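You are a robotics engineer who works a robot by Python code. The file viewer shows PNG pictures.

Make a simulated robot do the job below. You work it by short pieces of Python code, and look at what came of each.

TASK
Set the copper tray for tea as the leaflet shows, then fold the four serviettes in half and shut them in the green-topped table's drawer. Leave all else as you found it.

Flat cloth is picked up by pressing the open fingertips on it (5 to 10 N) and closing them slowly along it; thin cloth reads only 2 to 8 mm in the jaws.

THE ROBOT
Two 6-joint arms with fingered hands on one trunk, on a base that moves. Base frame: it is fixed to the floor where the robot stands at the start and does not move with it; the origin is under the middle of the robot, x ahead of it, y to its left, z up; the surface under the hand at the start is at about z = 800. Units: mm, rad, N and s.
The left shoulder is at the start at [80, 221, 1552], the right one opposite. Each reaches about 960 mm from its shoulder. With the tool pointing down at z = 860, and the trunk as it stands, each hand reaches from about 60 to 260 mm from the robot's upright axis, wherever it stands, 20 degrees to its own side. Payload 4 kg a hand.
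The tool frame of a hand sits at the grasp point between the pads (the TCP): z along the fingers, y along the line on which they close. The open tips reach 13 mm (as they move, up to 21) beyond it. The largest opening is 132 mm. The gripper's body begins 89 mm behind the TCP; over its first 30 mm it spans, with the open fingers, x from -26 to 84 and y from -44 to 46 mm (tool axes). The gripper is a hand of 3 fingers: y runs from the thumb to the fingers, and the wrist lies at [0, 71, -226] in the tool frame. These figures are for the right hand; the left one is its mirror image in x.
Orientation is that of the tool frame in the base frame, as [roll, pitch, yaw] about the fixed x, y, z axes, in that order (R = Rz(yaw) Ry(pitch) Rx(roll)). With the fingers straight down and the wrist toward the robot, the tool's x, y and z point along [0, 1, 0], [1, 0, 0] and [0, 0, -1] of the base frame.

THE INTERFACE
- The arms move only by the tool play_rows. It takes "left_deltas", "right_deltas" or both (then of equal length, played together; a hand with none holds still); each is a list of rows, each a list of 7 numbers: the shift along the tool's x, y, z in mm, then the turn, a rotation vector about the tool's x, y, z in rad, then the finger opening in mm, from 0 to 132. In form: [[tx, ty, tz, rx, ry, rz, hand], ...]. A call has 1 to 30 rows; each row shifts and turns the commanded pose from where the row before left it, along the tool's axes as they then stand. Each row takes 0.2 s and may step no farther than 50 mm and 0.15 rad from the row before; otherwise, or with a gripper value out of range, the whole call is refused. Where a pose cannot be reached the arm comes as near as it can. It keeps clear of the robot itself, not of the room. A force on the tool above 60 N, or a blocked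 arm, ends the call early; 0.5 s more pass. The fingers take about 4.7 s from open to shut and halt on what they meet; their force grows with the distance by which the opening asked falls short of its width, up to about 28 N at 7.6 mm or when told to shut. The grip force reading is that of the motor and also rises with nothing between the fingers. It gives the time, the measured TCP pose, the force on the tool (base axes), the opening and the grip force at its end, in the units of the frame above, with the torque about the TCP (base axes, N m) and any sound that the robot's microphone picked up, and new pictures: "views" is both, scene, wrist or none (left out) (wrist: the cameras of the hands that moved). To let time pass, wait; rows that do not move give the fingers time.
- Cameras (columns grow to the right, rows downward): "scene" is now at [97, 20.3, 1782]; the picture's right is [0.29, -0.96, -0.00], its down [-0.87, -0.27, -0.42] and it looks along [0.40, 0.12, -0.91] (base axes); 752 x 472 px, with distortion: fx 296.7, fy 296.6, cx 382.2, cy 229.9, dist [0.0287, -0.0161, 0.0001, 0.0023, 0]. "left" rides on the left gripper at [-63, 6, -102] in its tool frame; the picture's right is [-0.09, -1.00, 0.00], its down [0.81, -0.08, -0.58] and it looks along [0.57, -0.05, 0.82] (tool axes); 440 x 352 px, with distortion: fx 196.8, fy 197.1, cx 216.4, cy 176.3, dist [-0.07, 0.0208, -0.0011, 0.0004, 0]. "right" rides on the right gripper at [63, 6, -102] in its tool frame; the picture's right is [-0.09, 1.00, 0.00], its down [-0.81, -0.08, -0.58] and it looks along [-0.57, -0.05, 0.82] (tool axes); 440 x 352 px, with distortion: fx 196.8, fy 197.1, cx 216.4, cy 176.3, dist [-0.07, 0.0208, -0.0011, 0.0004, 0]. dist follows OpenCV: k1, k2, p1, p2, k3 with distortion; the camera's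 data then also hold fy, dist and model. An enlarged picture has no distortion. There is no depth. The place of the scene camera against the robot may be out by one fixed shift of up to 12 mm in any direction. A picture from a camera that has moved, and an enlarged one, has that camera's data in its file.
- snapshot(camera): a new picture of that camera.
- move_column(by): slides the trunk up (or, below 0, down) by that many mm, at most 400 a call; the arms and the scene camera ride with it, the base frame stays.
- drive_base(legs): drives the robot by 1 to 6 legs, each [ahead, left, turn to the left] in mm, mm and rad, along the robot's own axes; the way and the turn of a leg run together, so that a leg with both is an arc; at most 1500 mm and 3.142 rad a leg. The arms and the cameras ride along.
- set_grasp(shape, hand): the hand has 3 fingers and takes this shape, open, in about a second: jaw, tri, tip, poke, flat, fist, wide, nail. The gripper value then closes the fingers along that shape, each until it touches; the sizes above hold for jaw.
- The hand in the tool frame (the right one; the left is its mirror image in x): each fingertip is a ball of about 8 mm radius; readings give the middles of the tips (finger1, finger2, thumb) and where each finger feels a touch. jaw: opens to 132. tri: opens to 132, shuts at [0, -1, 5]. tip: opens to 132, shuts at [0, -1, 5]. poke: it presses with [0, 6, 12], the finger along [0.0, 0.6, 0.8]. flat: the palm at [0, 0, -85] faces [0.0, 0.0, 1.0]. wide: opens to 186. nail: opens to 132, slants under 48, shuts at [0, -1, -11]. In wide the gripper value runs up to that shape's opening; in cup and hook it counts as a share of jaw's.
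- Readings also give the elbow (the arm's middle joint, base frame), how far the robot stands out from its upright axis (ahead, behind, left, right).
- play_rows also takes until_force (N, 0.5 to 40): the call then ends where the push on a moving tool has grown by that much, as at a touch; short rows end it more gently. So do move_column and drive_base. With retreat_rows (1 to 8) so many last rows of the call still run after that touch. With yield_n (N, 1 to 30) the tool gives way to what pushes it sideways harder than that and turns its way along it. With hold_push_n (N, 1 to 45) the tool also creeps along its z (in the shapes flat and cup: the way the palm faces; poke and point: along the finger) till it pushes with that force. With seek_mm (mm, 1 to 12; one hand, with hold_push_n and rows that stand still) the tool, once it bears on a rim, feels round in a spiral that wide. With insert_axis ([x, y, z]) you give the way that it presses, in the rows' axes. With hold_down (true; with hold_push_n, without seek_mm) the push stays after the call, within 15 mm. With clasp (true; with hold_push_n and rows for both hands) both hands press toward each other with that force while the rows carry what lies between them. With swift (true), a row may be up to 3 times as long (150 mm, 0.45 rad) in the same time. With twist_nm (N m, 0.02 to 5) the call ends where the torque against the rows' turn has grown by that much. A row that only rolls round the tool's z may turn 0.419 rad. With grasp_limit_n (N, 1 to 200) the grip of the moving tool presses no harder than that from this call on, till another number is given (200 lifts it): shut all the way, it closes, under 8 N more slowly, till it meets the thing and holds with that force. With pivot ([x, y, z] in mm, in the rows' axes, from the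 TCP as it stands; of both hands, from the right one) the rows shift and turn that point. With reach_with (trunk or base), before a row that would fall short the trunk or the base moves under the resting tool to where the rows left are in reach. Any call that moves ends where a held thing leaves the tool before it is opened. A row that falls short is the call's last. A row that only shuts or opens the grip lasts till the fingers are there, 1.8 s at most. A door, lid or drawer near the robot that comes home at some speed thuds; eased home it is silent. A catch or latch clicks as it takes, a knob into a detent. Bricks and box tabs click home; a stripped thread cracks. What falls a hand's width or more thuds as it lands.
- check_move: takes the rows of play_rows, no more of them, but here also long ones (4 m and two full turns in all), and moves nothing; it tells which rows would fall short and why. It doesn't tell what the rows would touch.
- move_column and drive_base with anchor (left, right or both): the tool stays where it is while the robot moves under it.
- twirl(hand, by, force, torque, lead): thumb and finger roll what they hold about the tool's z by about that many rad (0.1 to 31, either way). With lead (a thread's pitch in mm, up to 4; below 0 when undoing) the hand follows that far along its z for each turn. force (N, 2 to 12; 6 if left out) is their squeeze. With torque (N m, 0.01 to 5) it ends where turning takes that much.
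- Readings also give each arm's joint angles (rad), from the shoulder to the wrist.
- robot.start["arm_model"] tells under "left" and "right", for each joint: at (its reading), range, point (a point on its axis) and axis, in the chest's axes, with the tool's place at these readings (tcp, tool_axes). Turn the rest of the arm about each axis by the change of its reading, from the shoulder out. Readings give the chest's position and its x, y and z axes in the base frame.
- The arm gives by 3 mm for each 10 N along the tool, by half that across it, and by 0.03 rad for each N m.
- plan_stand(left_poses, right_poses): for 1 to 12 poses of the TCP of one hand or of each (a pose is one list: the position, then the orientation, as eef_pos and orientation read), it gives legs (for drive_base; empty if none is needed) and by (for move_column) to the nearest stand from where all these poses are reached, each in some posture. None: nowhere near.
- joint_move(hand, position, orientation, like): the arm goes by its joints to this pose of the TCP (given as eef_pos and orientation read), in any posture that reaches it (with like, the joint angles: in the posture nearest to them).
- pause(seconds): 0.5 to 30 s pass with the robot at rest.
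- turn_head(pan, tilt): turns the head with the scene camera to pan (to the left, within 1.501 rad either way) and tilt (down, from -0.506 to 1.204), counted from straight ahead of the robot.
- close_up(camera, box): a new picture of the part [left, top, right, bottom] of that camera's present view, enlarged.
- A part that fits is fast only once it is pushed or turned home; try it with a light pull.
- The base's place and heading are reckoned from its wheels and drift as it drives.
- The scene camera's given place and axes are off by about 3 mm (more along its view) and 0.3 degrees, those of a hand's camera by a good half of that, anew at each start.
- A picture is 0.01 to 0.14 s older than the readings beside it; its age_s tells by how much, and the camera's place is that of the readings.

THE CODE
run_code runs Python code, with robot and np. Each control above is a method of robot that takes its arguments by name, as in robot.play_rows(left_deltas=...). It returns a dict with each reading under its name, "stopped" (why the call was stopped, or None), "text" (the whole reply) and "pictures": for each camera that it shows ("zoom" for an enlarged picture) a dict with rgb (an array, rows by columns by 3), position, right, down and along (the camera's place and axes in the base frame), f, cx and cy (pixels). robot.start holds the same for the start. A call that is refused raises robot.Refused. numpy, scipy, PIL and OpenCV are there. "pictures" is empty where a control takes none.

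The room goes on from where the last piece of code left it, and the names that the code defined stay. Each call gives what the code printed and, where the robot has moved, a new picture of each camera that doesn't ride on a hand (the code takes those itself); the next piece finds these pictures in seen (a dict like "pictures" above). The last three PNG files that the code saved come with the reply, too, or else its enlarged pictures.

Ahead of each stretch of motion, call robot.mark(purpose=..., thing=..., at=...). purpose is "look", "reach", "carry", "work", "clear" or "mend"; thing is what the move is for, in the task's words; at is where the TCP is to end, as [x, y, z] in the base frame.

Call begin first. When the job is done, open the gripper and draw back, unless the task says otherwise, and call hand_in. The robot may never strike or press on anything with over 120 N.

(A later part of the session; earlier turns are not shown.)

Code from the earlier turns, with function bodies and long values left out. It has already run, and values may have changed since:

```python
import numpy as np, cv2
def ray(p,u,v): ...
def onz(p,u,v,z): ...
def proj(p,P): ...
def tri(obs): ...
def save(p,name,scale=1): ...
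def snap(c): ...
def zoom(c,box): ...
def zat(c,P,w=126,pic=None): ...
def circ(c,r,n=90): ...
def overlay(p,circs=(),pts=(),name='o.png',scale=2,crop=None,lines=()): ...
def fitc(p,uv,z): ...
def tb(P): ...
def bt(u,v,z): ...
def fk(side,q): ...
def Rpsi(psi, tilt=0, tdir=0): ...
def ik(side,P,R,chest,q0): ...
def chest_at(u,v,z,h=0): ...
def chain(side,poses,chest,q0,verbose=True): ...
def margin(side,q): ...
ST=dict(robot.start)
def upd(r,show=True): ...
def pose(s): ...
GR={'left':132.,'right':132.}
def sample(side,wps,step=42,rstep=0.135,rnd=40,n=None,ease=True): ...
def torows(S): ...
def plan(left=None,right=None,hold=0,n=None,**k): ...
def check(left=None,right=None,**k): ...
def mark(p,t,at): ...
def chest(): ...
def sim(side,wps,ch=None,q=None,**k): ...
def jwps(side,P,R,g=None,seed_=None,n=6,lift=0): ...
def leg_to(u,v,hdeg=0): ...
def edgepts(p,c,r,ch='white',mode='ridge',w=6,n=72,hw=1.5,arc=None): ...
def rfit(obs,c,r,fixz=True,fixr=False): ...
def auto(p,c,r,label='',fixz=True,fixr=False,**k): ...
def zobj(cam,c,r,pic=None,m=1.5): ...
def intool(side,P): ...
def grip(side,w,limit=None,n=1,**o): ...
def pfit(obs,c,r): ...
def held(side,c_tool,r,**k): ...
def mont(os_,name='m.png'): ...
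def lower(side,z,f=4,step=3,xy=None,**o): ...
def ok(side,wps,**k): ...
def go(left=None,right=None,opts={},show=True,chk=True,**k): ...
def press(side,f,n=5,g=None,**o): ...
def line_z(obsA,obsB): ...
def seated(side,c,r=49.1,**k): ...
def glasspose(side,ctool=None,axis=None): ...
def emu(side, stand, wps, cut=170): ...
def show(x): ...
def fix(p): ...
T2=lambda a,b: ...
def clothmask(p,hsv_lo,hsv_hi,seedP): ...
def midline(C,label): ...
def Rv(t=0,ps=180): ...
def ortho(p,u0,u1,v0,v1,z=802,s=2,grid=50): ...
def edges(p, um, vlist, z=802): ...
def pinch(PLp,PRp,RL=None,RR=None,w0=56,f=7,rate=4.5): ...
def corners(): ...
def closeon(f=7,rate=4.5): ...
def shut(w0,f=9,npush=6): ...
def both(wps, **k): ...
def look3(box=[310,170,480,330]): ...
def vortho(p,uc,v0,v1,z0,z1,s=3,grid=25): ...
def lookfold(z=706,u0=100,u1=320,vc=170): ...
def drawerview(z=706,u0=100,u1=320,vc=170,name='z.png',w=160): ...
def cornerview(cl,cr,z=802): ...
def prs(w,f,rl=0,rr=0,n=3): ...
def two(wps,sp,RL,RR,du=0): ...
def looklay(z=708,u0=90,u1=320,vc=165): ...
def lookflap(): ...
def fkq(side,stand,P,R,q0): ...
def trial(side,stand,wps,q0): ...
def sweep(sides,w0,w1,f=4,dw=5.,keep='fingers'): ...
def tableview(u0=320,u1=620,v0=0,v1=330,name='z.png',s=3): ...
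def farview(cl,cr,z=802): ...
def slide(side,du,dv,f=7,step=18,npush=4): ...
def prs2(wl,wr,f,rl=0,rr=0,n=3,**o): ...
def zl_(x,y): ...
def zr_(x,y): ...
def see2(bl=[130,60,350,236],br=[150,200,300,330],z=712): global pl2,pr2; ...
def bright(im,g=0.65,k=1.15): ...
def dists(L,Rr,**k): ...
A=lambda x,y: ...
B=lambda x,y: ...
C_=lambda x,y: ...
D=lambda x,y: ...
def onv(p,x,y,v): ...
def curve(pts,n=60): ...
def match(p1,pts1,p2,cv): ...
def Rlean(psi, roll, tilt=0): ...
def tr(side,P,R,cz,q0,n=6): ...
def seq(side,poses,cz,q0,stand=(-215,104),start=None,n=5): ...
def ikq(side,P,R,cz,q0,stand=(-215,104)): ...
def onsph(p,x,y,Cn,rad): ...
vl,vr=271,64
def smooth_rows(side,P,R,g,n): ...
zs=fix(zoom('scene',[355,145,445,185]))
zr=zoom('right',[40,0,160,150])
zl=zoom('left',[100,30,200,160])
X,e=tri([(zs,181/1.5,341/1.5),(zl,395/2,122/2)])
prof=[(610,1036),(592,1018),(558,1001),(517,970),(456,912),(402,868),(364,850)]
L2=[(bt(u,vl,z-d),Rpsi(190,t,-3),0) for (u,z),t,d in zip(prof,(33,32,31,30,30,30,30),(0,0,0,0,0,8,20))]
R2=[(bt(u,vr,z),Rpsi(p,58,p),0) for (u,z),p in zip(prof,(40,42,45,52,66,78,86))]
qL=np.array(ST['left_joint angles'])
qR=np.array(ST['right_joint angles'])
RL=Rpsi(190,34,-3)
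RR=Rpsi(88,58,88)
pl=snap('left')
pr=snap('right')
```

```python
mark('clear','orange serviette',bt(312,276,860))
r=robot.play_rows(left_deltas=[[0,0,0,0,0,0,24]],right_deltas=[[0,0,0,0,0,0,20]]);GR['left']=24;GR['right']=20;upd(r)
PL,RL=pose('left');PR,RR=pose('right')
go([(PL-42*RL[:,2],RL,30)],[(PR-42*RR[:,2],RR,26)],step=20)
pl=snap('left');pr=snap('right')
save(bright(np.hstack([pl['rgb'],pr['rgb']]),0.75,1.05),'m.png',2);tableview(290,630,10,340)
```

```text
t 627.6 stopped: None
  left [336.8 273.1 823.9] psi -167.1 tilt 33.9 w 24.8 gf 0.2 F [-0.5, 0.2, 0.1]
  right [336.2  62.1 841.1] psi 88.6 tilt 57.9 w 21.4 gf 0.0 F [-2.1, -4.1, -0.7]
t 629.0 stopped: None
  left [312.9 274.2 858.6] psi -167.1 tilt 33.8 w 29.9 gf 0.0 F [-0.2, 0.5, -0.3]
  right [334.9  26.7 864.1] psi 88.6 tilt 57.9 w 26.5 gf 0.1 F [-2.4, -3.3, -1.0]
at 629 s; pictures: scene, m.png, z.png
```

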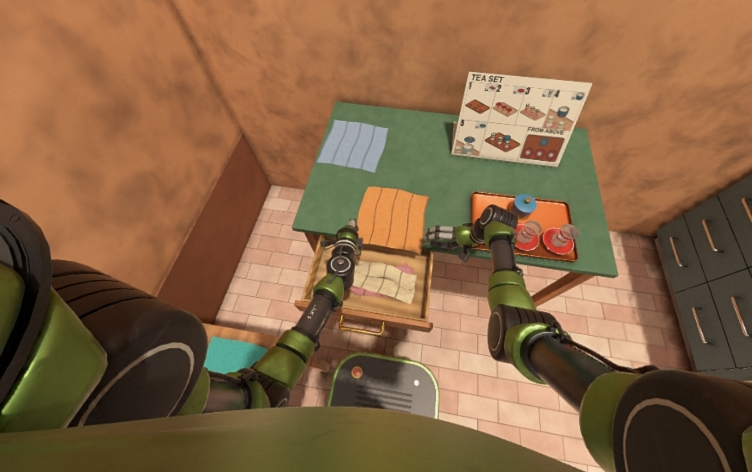

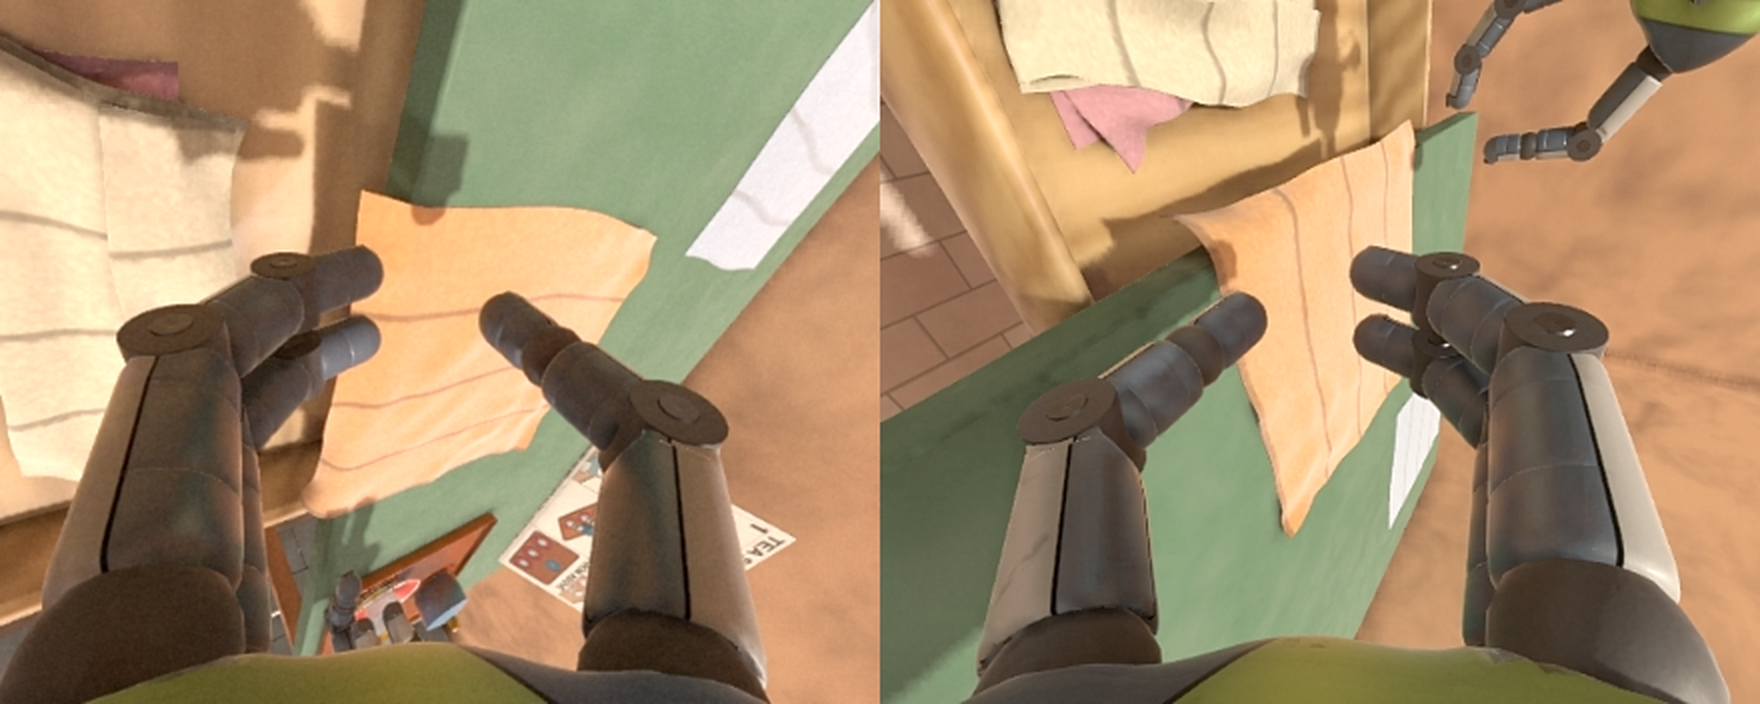

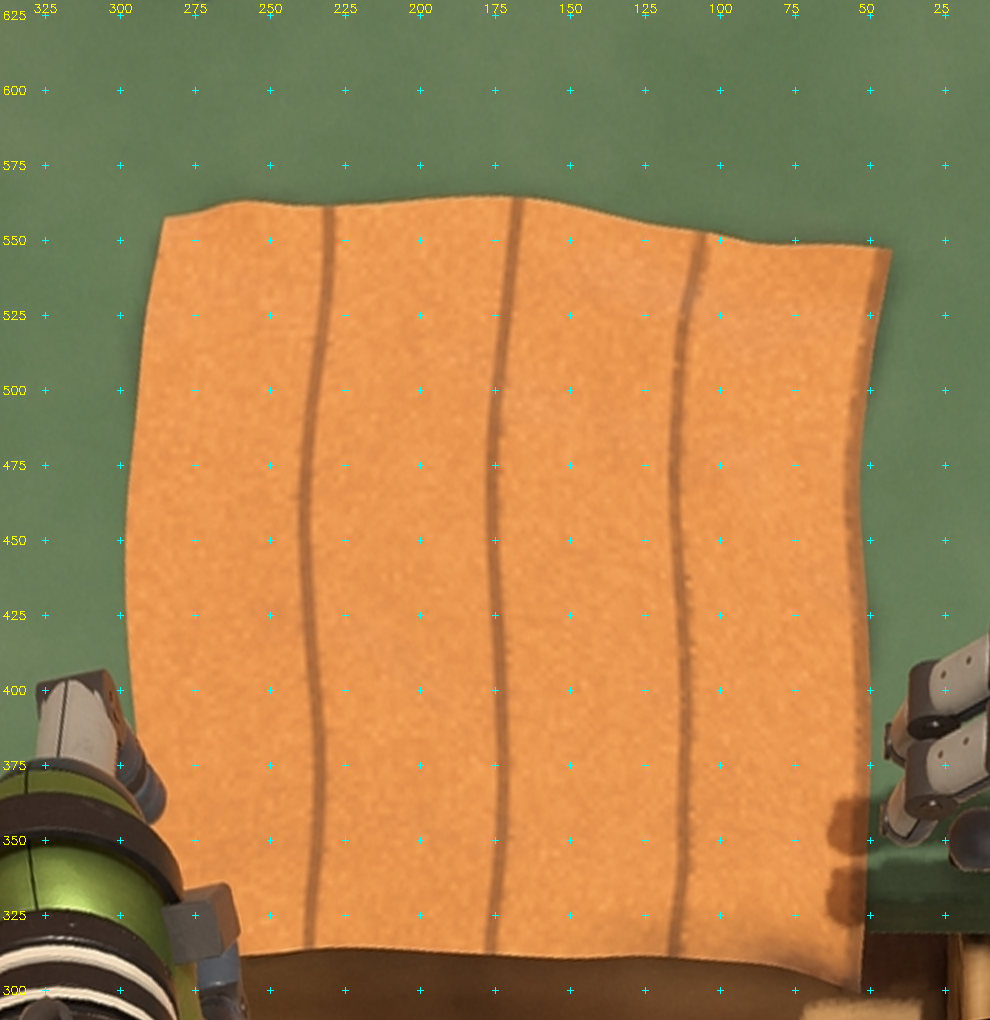

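```python
L=[(bt(370,272,885),Rpsi(187,14,0),50),(bt(436,270,880),Rpsi(184,0),64)]
Rr=[(bt(370,50,905),Rpsi(130,28,80),44),(bt(428,78,880),Rpsi(182,0),64)]
qL=np.array(ST['left_joint angles']);qR=np.array(ST['right_joint angles'])
a=seq('right',[w[:2] for w in Rr],1520,qR,n=4);b=seq('left',[w[:2] for w in L],1520,qL,n=4)
for cz in (1420,1350):
    print(cz)
    for s,v,ps,q in (('left',270,184,b),('right',78,182,a)):
        seq(s,[(bt(436,v,815),Rpsi(ps,0)),(bt(460,v,930),Rpsi(ps,10)),(bt(335,v,822),Rpsi(ps,34)),(bt(262,v,752),Rpsi(ps,32)),(bt(205,v,738),Rpsi(ps,22))],cz,q,start=(L if s=='left' else Rr)[-1][:2],n=2)
check(L,Rr)
```

```text
right [370.  50. 905.] e0/0 m0.56/0.43 [-0.25  0.21  1.37 -0.23 -1.11 -1.84] elbow [ -27.  -89. 1161.]
   right [428.  78. 880.] e0/0 m0.34/0.34 [-0.37  0.46  0.93 -0.32 -0.75 -2.65] elbow [  50.  -44. 1202.]
   left [370. 272. 885.] e0/0 m0.35/0.35 [-0.16  0.03  1.47 -0.36 -0.61 -2.65] elbow [ -87.  316. 1147.]
   left [436. 270. 880.] e0/0 m0.13/0.13 [-0.12  0.37  1.07 -0.17 -0.77 -2.87] elbow [  33.  304. 1185.]
1420
   left [436. 270. 815.] e0/0 m0.10/0.09 [-0.12  0.35  1.21 -0.15 -0.88 -2.9 ] elbow [  26.  305. 1082.]
   left [460. 270. 930.] e0/0 m0.08/0.08 [-0.12  0.32  1.54 -0.16 -1.01 -2.92] elbow [  15.  306. 1077.]
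   left [335. 270. 822.] e0/0 m0.71/0.22 [-0.2  -0.21  1.67 -0.95 -0.3  -2.1 ] elbow [-178.  333. 1046.]
   left [262. 270. 752.] e0/0 m0.66/0.66 [-0.26 -0.32  1.56 -1.57 -0.29 -1.43] elbow [-218.  346. 1053.]
   left [205. 270. 738.] e0/0 m0.71/0.68 [-0.3  -0.4   1.67 -0.99 -0.37 -1.98] elbow [-246.  357. 1061.]
   right [436.  78. 815.] e0/0 m0.31/0.27 [-0.37  0.46  1.04 -0.28 -0.85 -2.7 ] elbow [  49.  -46. 1101.]
   right [460.  78. 930.] e0/0 m0.25/0.25 [-0.38  0.41  1.41 -0.31 -1.   -2.75] elbow [  34.  -50. 1092.]
   right [335.  78. 822.] e0/0 m0.64/0.52 [-0.59 -0.07  1.54 -1.22 -0.58 -1.83] elbow [-129. -112. 1043.]
   right [262.  78. 752.] e0/0 m0.59/0.59 [-0.72 -0.16  1.43 -1.44 -0.66 -1.5 ] elbow [-155. -132. 1044.]
   right [205.  78. 738.] e0/0 m0.64/0.62 [-0.79 -0.23  1.53 -1.13 -0.74 -1.73] elbow [-171. -151. 1046.]
1350
   left [436. 270. 815.] e0/0 m0.07/0.06 [-0.12  0.35  1.41 -0.13 -1.08 -2.93] elbow [  25.  305. 1011.]
   left [460. 270. 930.] e0/0 m0.05/0.05 [-0.12  0.37  1.68 -0.15 -1.19 -2.95] elbow [  33.  304. 1015.]
   left [335. 270. 822.] e0/0 m0.51/0.14 [-0.2  -0.23  1.89 -0.58 -0.44 -2.49] elbow [-187.  334.  977.]
   left [262. 270. 752.] e0/0 m0.74/0.70 [-0.26 -0.39  1.82 -0.99 -0.35 -2.04] elbow [-240.  352.  988.]
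   left [205. 270. 738.] e0/0 m0.65/0.65 [-0.3  -0.46  1.92 -0.68 -0.5  -2.32] elbow [-266.  363.  998.]
   right [436.  78. 815.] e0/0 m0.24/0.22 [-0.37  0.44  1.27 -0.24 -1.06 -2.76] elbow [  44.  -48. 1028.]
   right [460.  78. 930.] e0/0 m0.19/0.19 [-0.38  0.46  1.54 -0.29 -1.18 -2.81] elbow [  48.  -44. 1031.]
   right [335.  78. 822.] e0/0 m0.76/0.38 [-0.59 -0.09  1.76 -0.97 -0.68 -2.14] elbow [-136. -116.  973.]
   right [262.  78. 752.] e0/0 m0.72/0.72 [-0.72 -0.22  1.69 -1.2  -0.71 -1.82] elbow [-171. -147.  976.]
   right [205.  78. 738.] e0/0 m0.77/0.75 [-0.79 -0.28  1.79 -0.95 -0.84 -1.98] elbow [-185. -164.  979.]
16 rows: every row is in reach
left fingertips at the last pose, as now bent (base frame): [[455.0, 205.0, 875.0], [452.0, 181.0, 875.0], [500.0, 188.0, 876.0]]
right fingertips at the last pose, as now bent (base frame): [[413.0, -6.0, 875.0], [416.0, 18.0, 875.0], [457.0, 0.0, 875.0]]
at 629 s; pictures: scene
```

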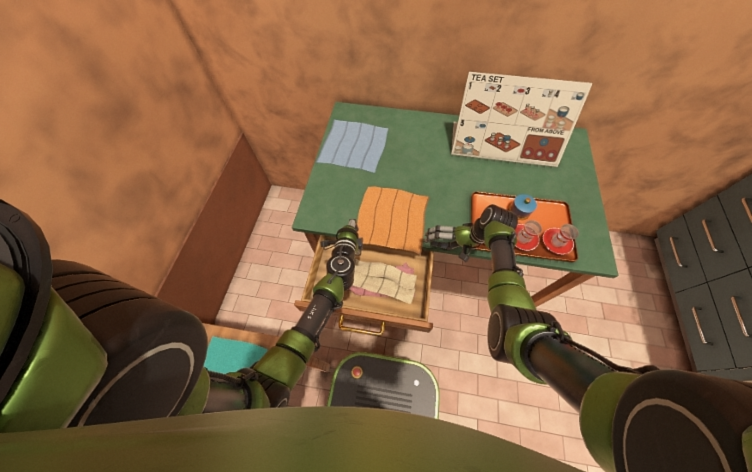

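```python
L=[(bt(370,272,885),Rpsi(187,14,0),50),(bt(436,270,880),Rpsi(181,0),64)]
Rr=[(bt(370,50,905),Rpsi(130,28,80),44),(bt(428,78,880),Rpsi(178,0),64)]
mark('reach','orange serviette',bt(436,270,880))
go(L,Rr)
r=robot.move_column(by=-160,anchor='both');upd(r);print(r['chest position'])
pl=snap('left');pr=snap('right')
a=ortho(pl,290,590,190,330,802,s=3,grid=25)[0];b=ortho(pr,290,590,20,160,802,s=3,grid=25)[0]
save(np.hstack([a,b]),'o.png',1);save(np.hstack([pl['rgb'],pr['rgb']]),'m.png',2)
```

```text
t 632.4 stopped: None
  left [435.6 270.3 879.8] psi -179.2 tilt 0.3 w 63.2 gf 0.1 F [-0.8, 0.4, -0.3]
  right [428.4  78.3 879.1] psi 177.8 tilt 0.2 w 63.2 gf 0.1 F [-0.4, -0.8, 0.1]
t 635.2 stopped: None
  left [436.7 270.7 880.8] psi -179.2 tilt 0.3 w 63.2 gf 0.1 F [-0.1, 0.4, 0.0]
  right [428.5  78.8 880. ] psi 177.7 tilt 0.1 w 63.2 gf 0.1 F [-0.4, -0.1, 0.0]
[-191.5, 142.1, 1362.1]
at 635 s; pictures: scene, o.png, m.png
```

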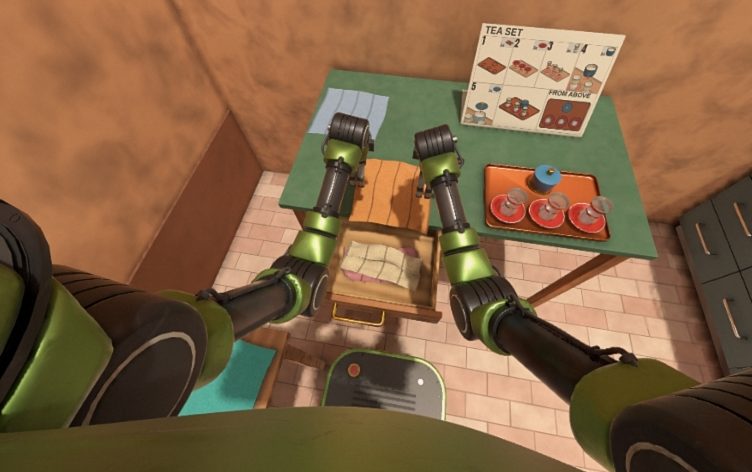

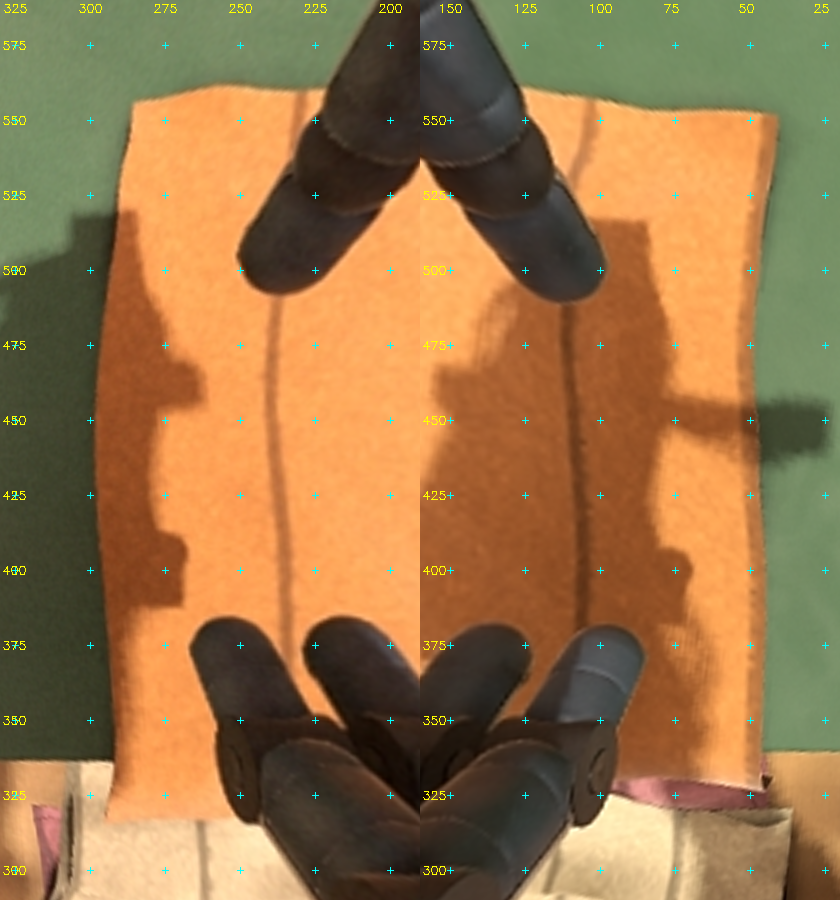

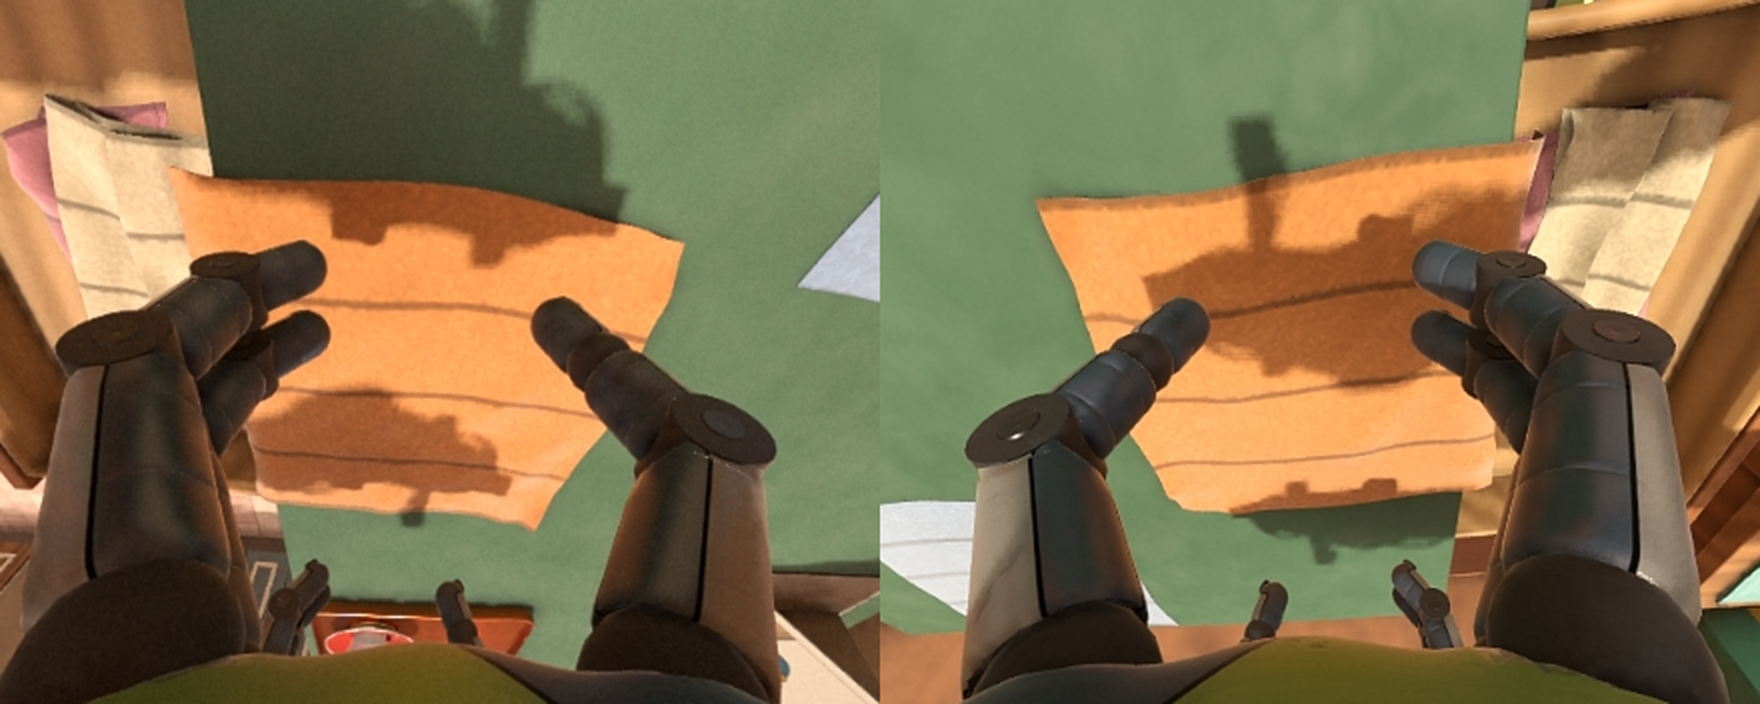

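```python
mark('reach','orange serviette',bt(437,270,815))
go([(bt(437,270,817.5),Rpsi(181,0),64)],[(bt(430.5,75,817.5),Rpsi(178,0),64)],step=28)
prs2(64,64,9,n=6)
```

```text
t 636.5 stopped: None
  left [436.8 268.7 817.3] psi -178.7 tilt 0.2 w 63.2 gf 0.1 F [0.1, 0.4, -0.4]
  right [430.1  74.7 816.9] psi 178.3 tilt 0.2 w 63.2 gf 0.2 F [-0.1, -0.2, 0.6]
t 638.4 stopped: None
  left [437.  268.9 814.3] psi -178.7 tilt 0.5 w 64.3 gf 0.1 F [-0.3, 1.0, 10.3]
  right [430.   74.9 814.7] psi 178.3 tilt 0.3 w 63.6 gf 0.1 F [0.1, -1.1, 8.4]
left [[-11.5, 39.6, 4.6], [12.1, 40.2, 5.3], [0.1, -40.5, 3.7]] [-0.36, 0.76, 7.98] [-0.383, 0.007, 0.029]
right [[12.0, 39.9, 5.1], [-12.6, 39.7, 5.1], [-0.5, -41.6, 4.5]] [-0.45, -0.91, 7.3] [-0.328, -0.055, -0.051]
at 638 s; pictures: scene
```

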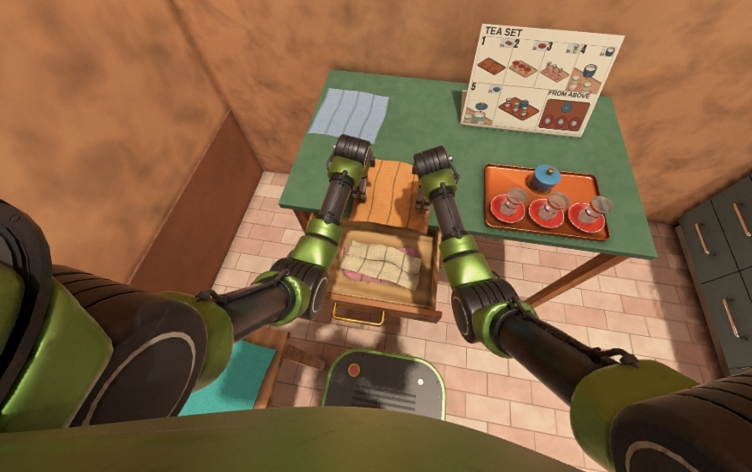

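```python
prs2(64,64,9,rl=-0.022,rr=-0.016,n=4)
```

```text
t 639.5 stopped: None
  left [437.1 268.9 814.3] psi -178.8 tilt 1.1 w 64.3 gf 0.1 F [-0.2, 1.2, 8.7]
  right [430.6  75.  814.3] psi 178.4 tilt 0.8 w 64.3 gf 0.1 F [1.3, -1.2, 6.6]
  | left_touch: [-, -, [-0.2, -44.5, 14.0]]
  | right_touch: [-, -, [-1.2, -44.7, 14.2]]
left [[-12.1, 40.2, 6.0], [11.3, 40.4, 6.1], [0.1, -40.5, 3.7]] [-0.09, 1.12, 8.54] [0.109, 0.054, 0.001]
right [[12.0, 39.9, 5.1], [-12.6, 39.7, 5.1], [-0.5, -41.6, 4.5]] [0.38, -1.26, 7.99] [-0.031, -0.003, -0.03]
at 640 s; pictures: scene
```

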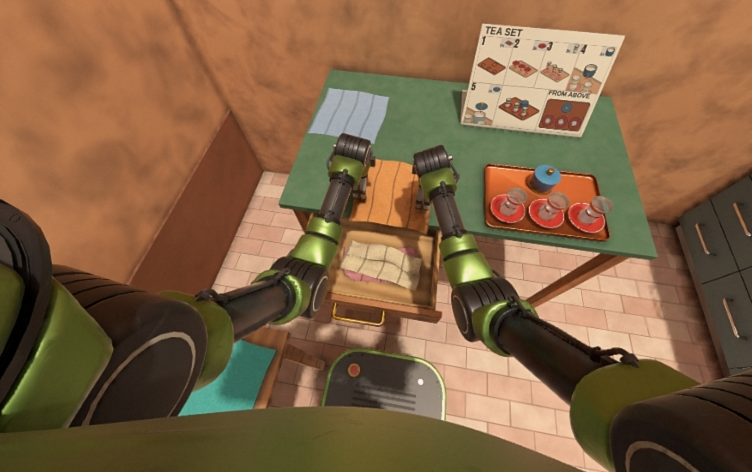

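```python
mark('work','orange serviette',bt(437,269,814.3))
prs2(0,0,9,rl=0.003,rr=0,n=3)
pl=snap('left');pr=snap('right')
a=ortho(pl,290,590,190,330,802,s=3,grid=25)[0];b=ortho(pr,290,590,20,160,802,s=3,grid=25)[0]
save(np.hstack([a,b]),'o.png',1);save(np.hstack([pl['rgb'],pr['rgb']]),'m.png',2);tableview(290,630,10,340)
```

```text
t 640.8 stopped: None
  left [436.8 268.9 814.2] psi -178.8 tilt 1.0 w 56.1 gf 0.0 F [0.2, 0.9, 8.1]
  right [430.3  75.  814.4] psi 178.4 tilt 0.5 w 57.5 gf 0.1 F [-1.0, -1.5, 9.8]
  | left_touch: [-, -, [1.2, -44.2, 14.6]]
  | right_touch: [-, -, [-0.4, -42.7, 15.2]]
left [[-11.4, 40.6, 4.2], [11.6, 25.7, 5.1], [0.1, -40.5, 3.7]] [0.3, 1.14, 8.44] [0.059, -0.009, 0.01]
right [[12.0, 39.9, 5.1], [-12.1, 30.3, 5.2], [-0.1, -38.2, 3.7]] [0.33, -1.26, 8.84] [0.019, -0.106, -0.041]
at 641 s; pictures: scene, o.png, m.png, z.png
```

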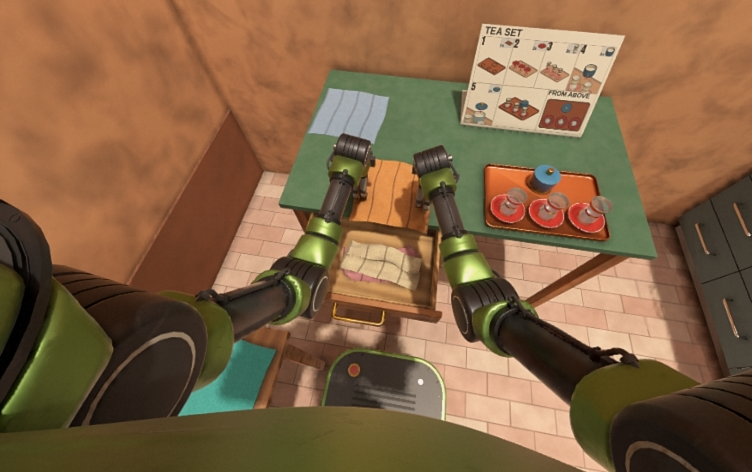

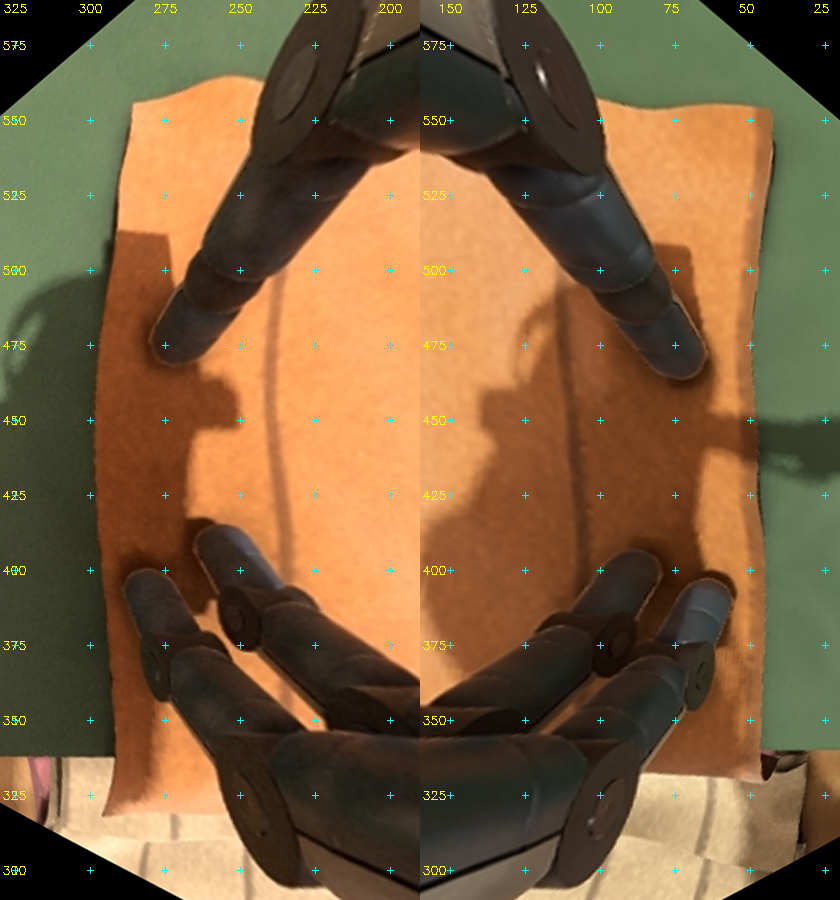

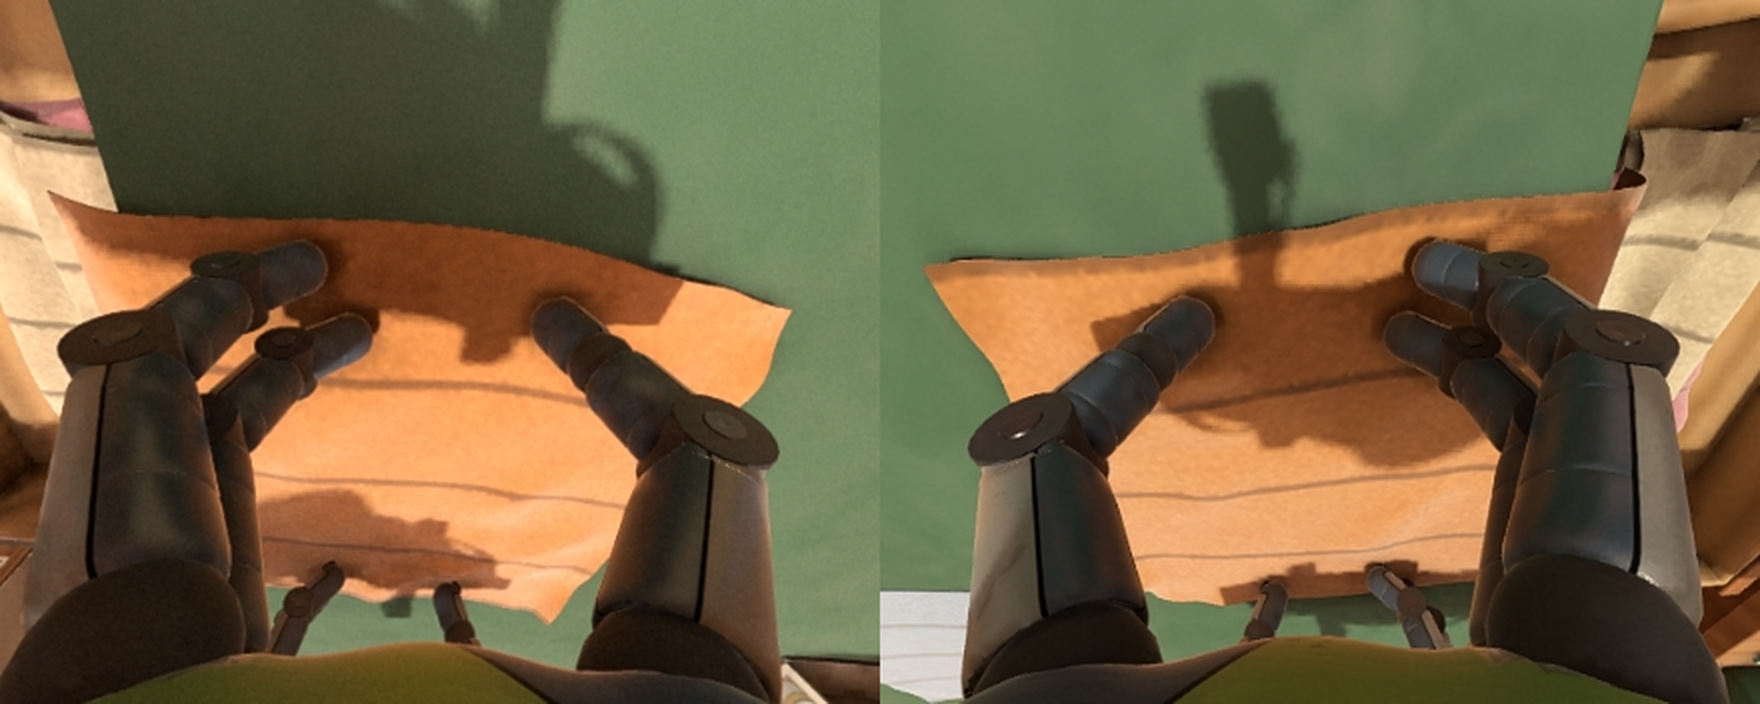

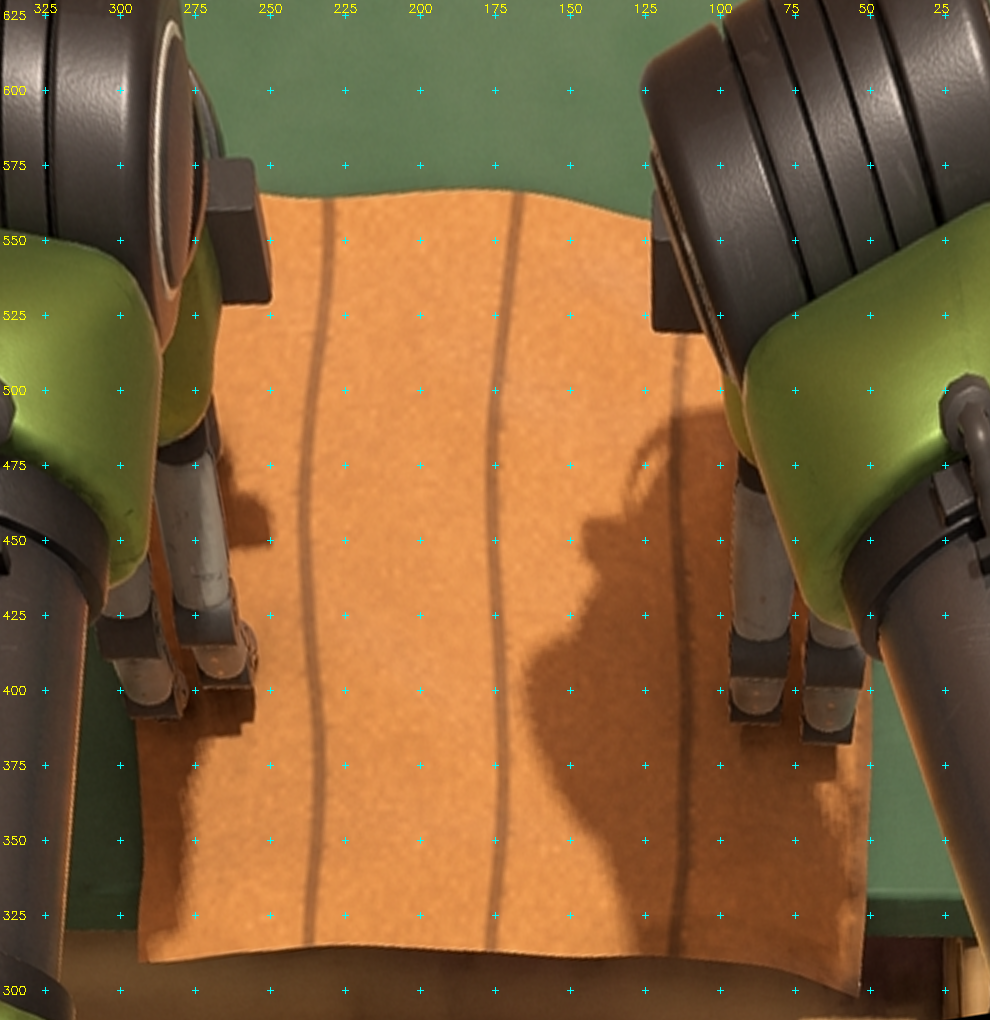

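```python
prs2(0,0,9,n=13)
pl=snap('left');pr=snap('right')
a=ortho(pl,290,590,190,330,802,s=3,grid=25)[0];b=ortho(pr,290,590,20,160,802,s=3,grid=25)[0]
save(np.hstack([a,b]),'o.png',1);save(np.hstack([pl['rgb'],pr['rgb']]),'m.png',2);tableview(290,630,10,340)
```

```text
t 643.6 stopped: None
  left [435.9 268.8 811.8] psi -178.8 tilt 1.2 w 9.5 gf 27.9 F [-2.5, 1.6, 10.1]
  right [430.1  74.7 812. ] psi 178.2 tilt 0.9 w 8.8 gf 28.1 F [-1.8, -1.6, 9.1]
left [[-11.9, 2.9, -0.2], [12.8, -0.1, 3.3], [0.2, -9.4, 0.0]] [-1.19, 1.4, 8.36] [-0.025, 0.236, 0.045]
right [[12.1, 6.1, 2.2], [-12.1, 3.9, 3.8], [-0.6, -4.7, -1.7]] [-1.98, -1.17, 8.22] [-0.06, -0.141, 0.018]
at 644 s; pictures: scene, o.png, m.png, z.png
```

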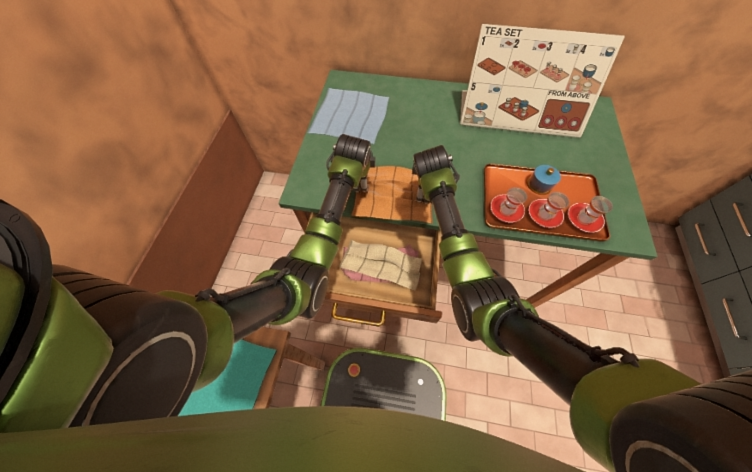

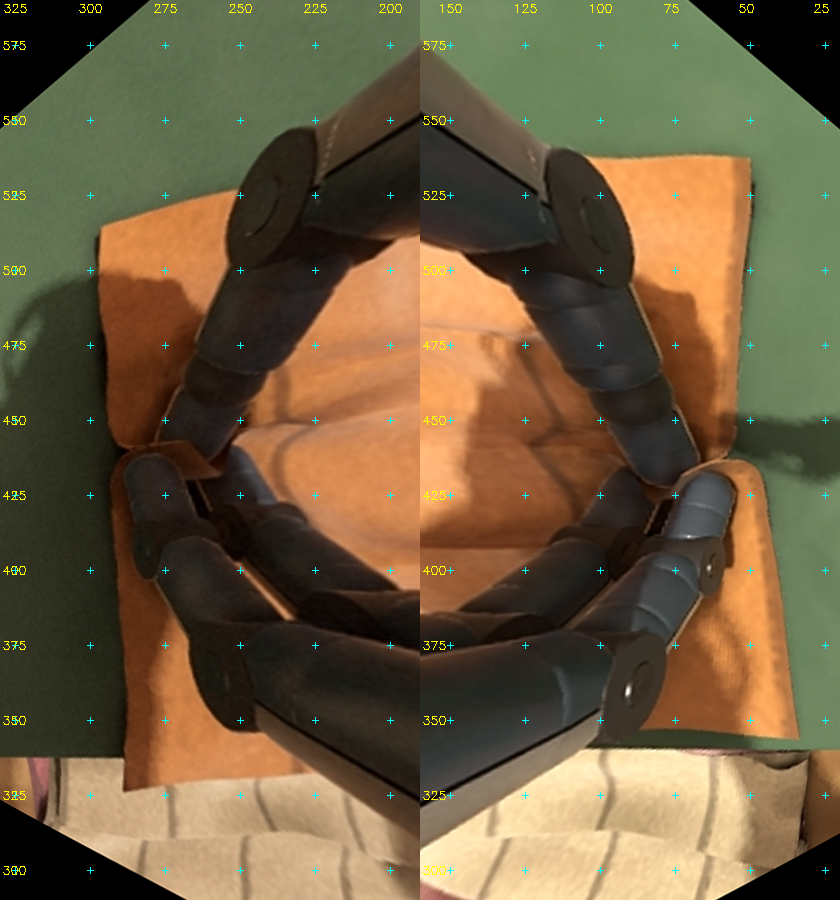

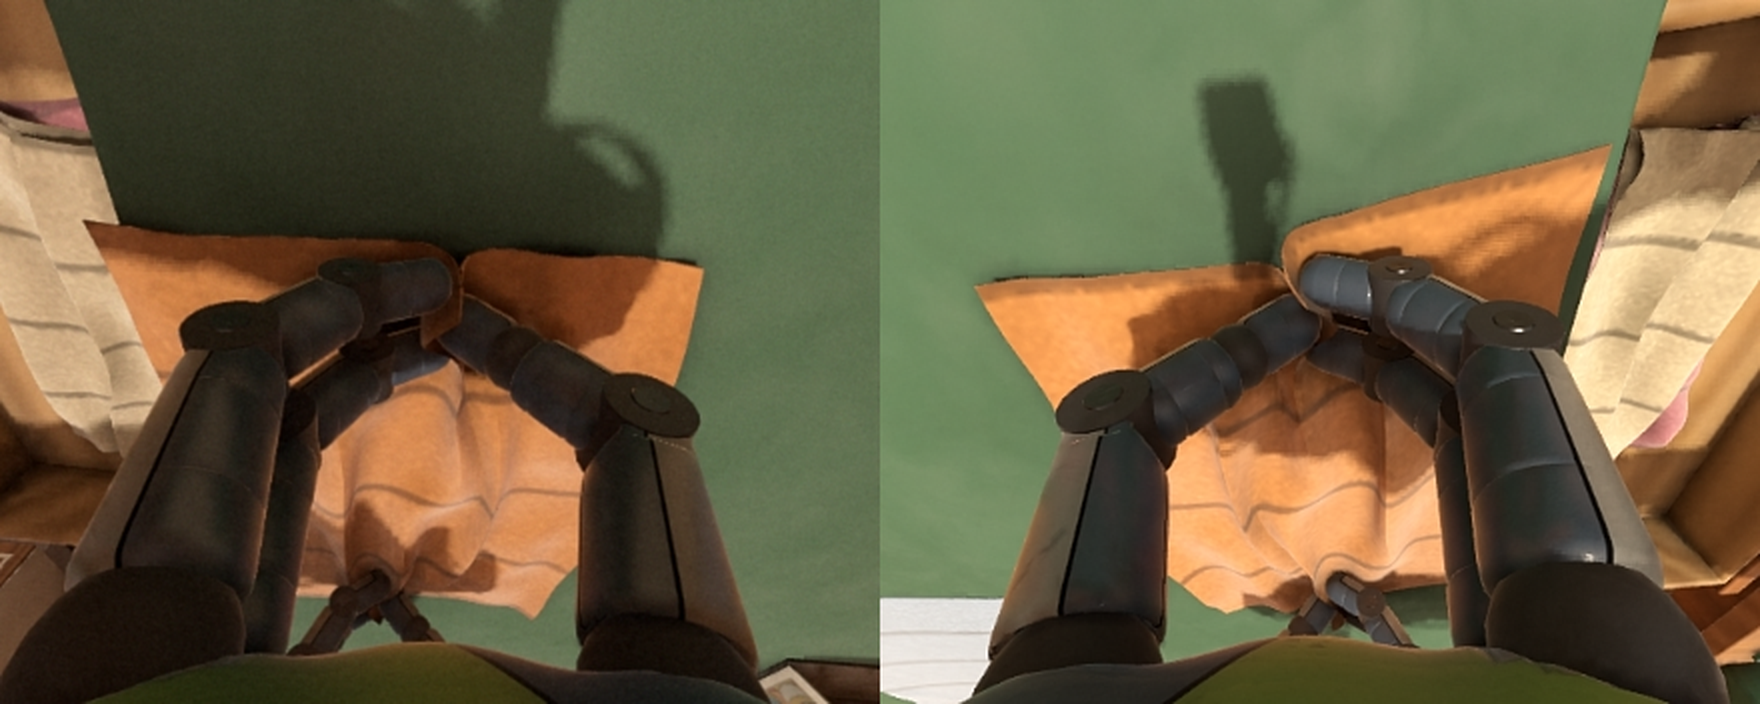

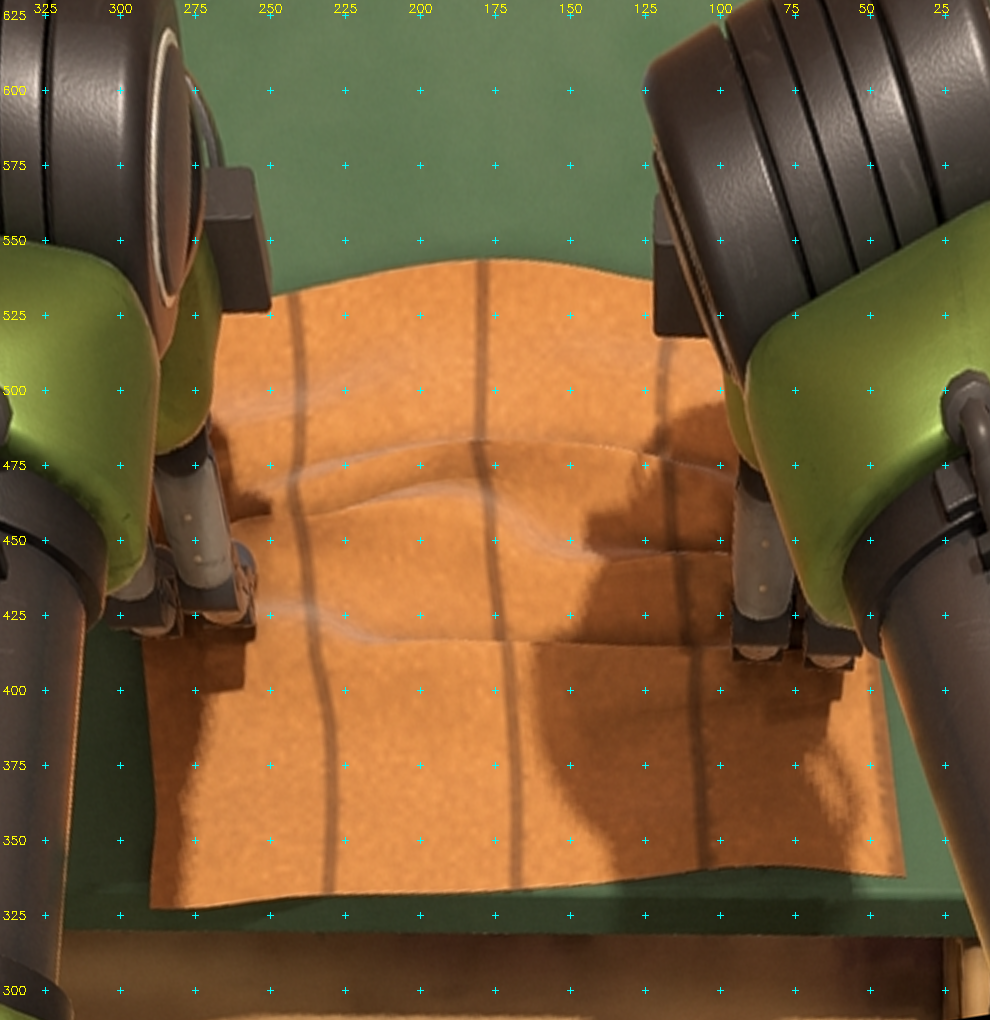

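```python
mark('mend','orange serviette',bt(436,269,813))
prs2(34,34,6,n=8)
pl=snap('left');pr=snap('right')
a=ortho(pl,290,590,190,330,802,s=3,grid=25)[0];b=ortho(pr,290,590,20,160,802,s=3,grid=25)[0]
save(np.hstack([a,b]),'o.png',1);save(np.hstack([pl['rgb'],pr['rgb']]),'m.png',2);tableview(290,630,10,340)
```

```text
t 646.7 stopped: None
  left [436.5 268.6 814.9] psi -178.9 tilt 1.0 w 34.3 gf 0.1 F [-2.4, -1.1, 8.6]
  right [430.4  74.5 812.6] psi 178.3 tilt 0.9 w 14.3 gf 0.7 F [-1.1, -1.2, 10.1]
  | left_touch: [-, -, [0.1, -28.4, 16.1]]
left [[-12.4, 26.6, 6.1], [12.2, 26.8, 6.0], [0.2, -25.7, 4.6]] [-1.66, 0.26, 8.2] [0.018, -0.014, 0.04]
right [[12.2, 12.0, 3.1], [-12.2, 12.4, 2.9], [0.6, -8.6, 0.6]] [-1.03, -0.8, 7.7] [0.031, -0.047, 0.009]
at 647 s; pictures: scene, o.png, m.png, z.png
```

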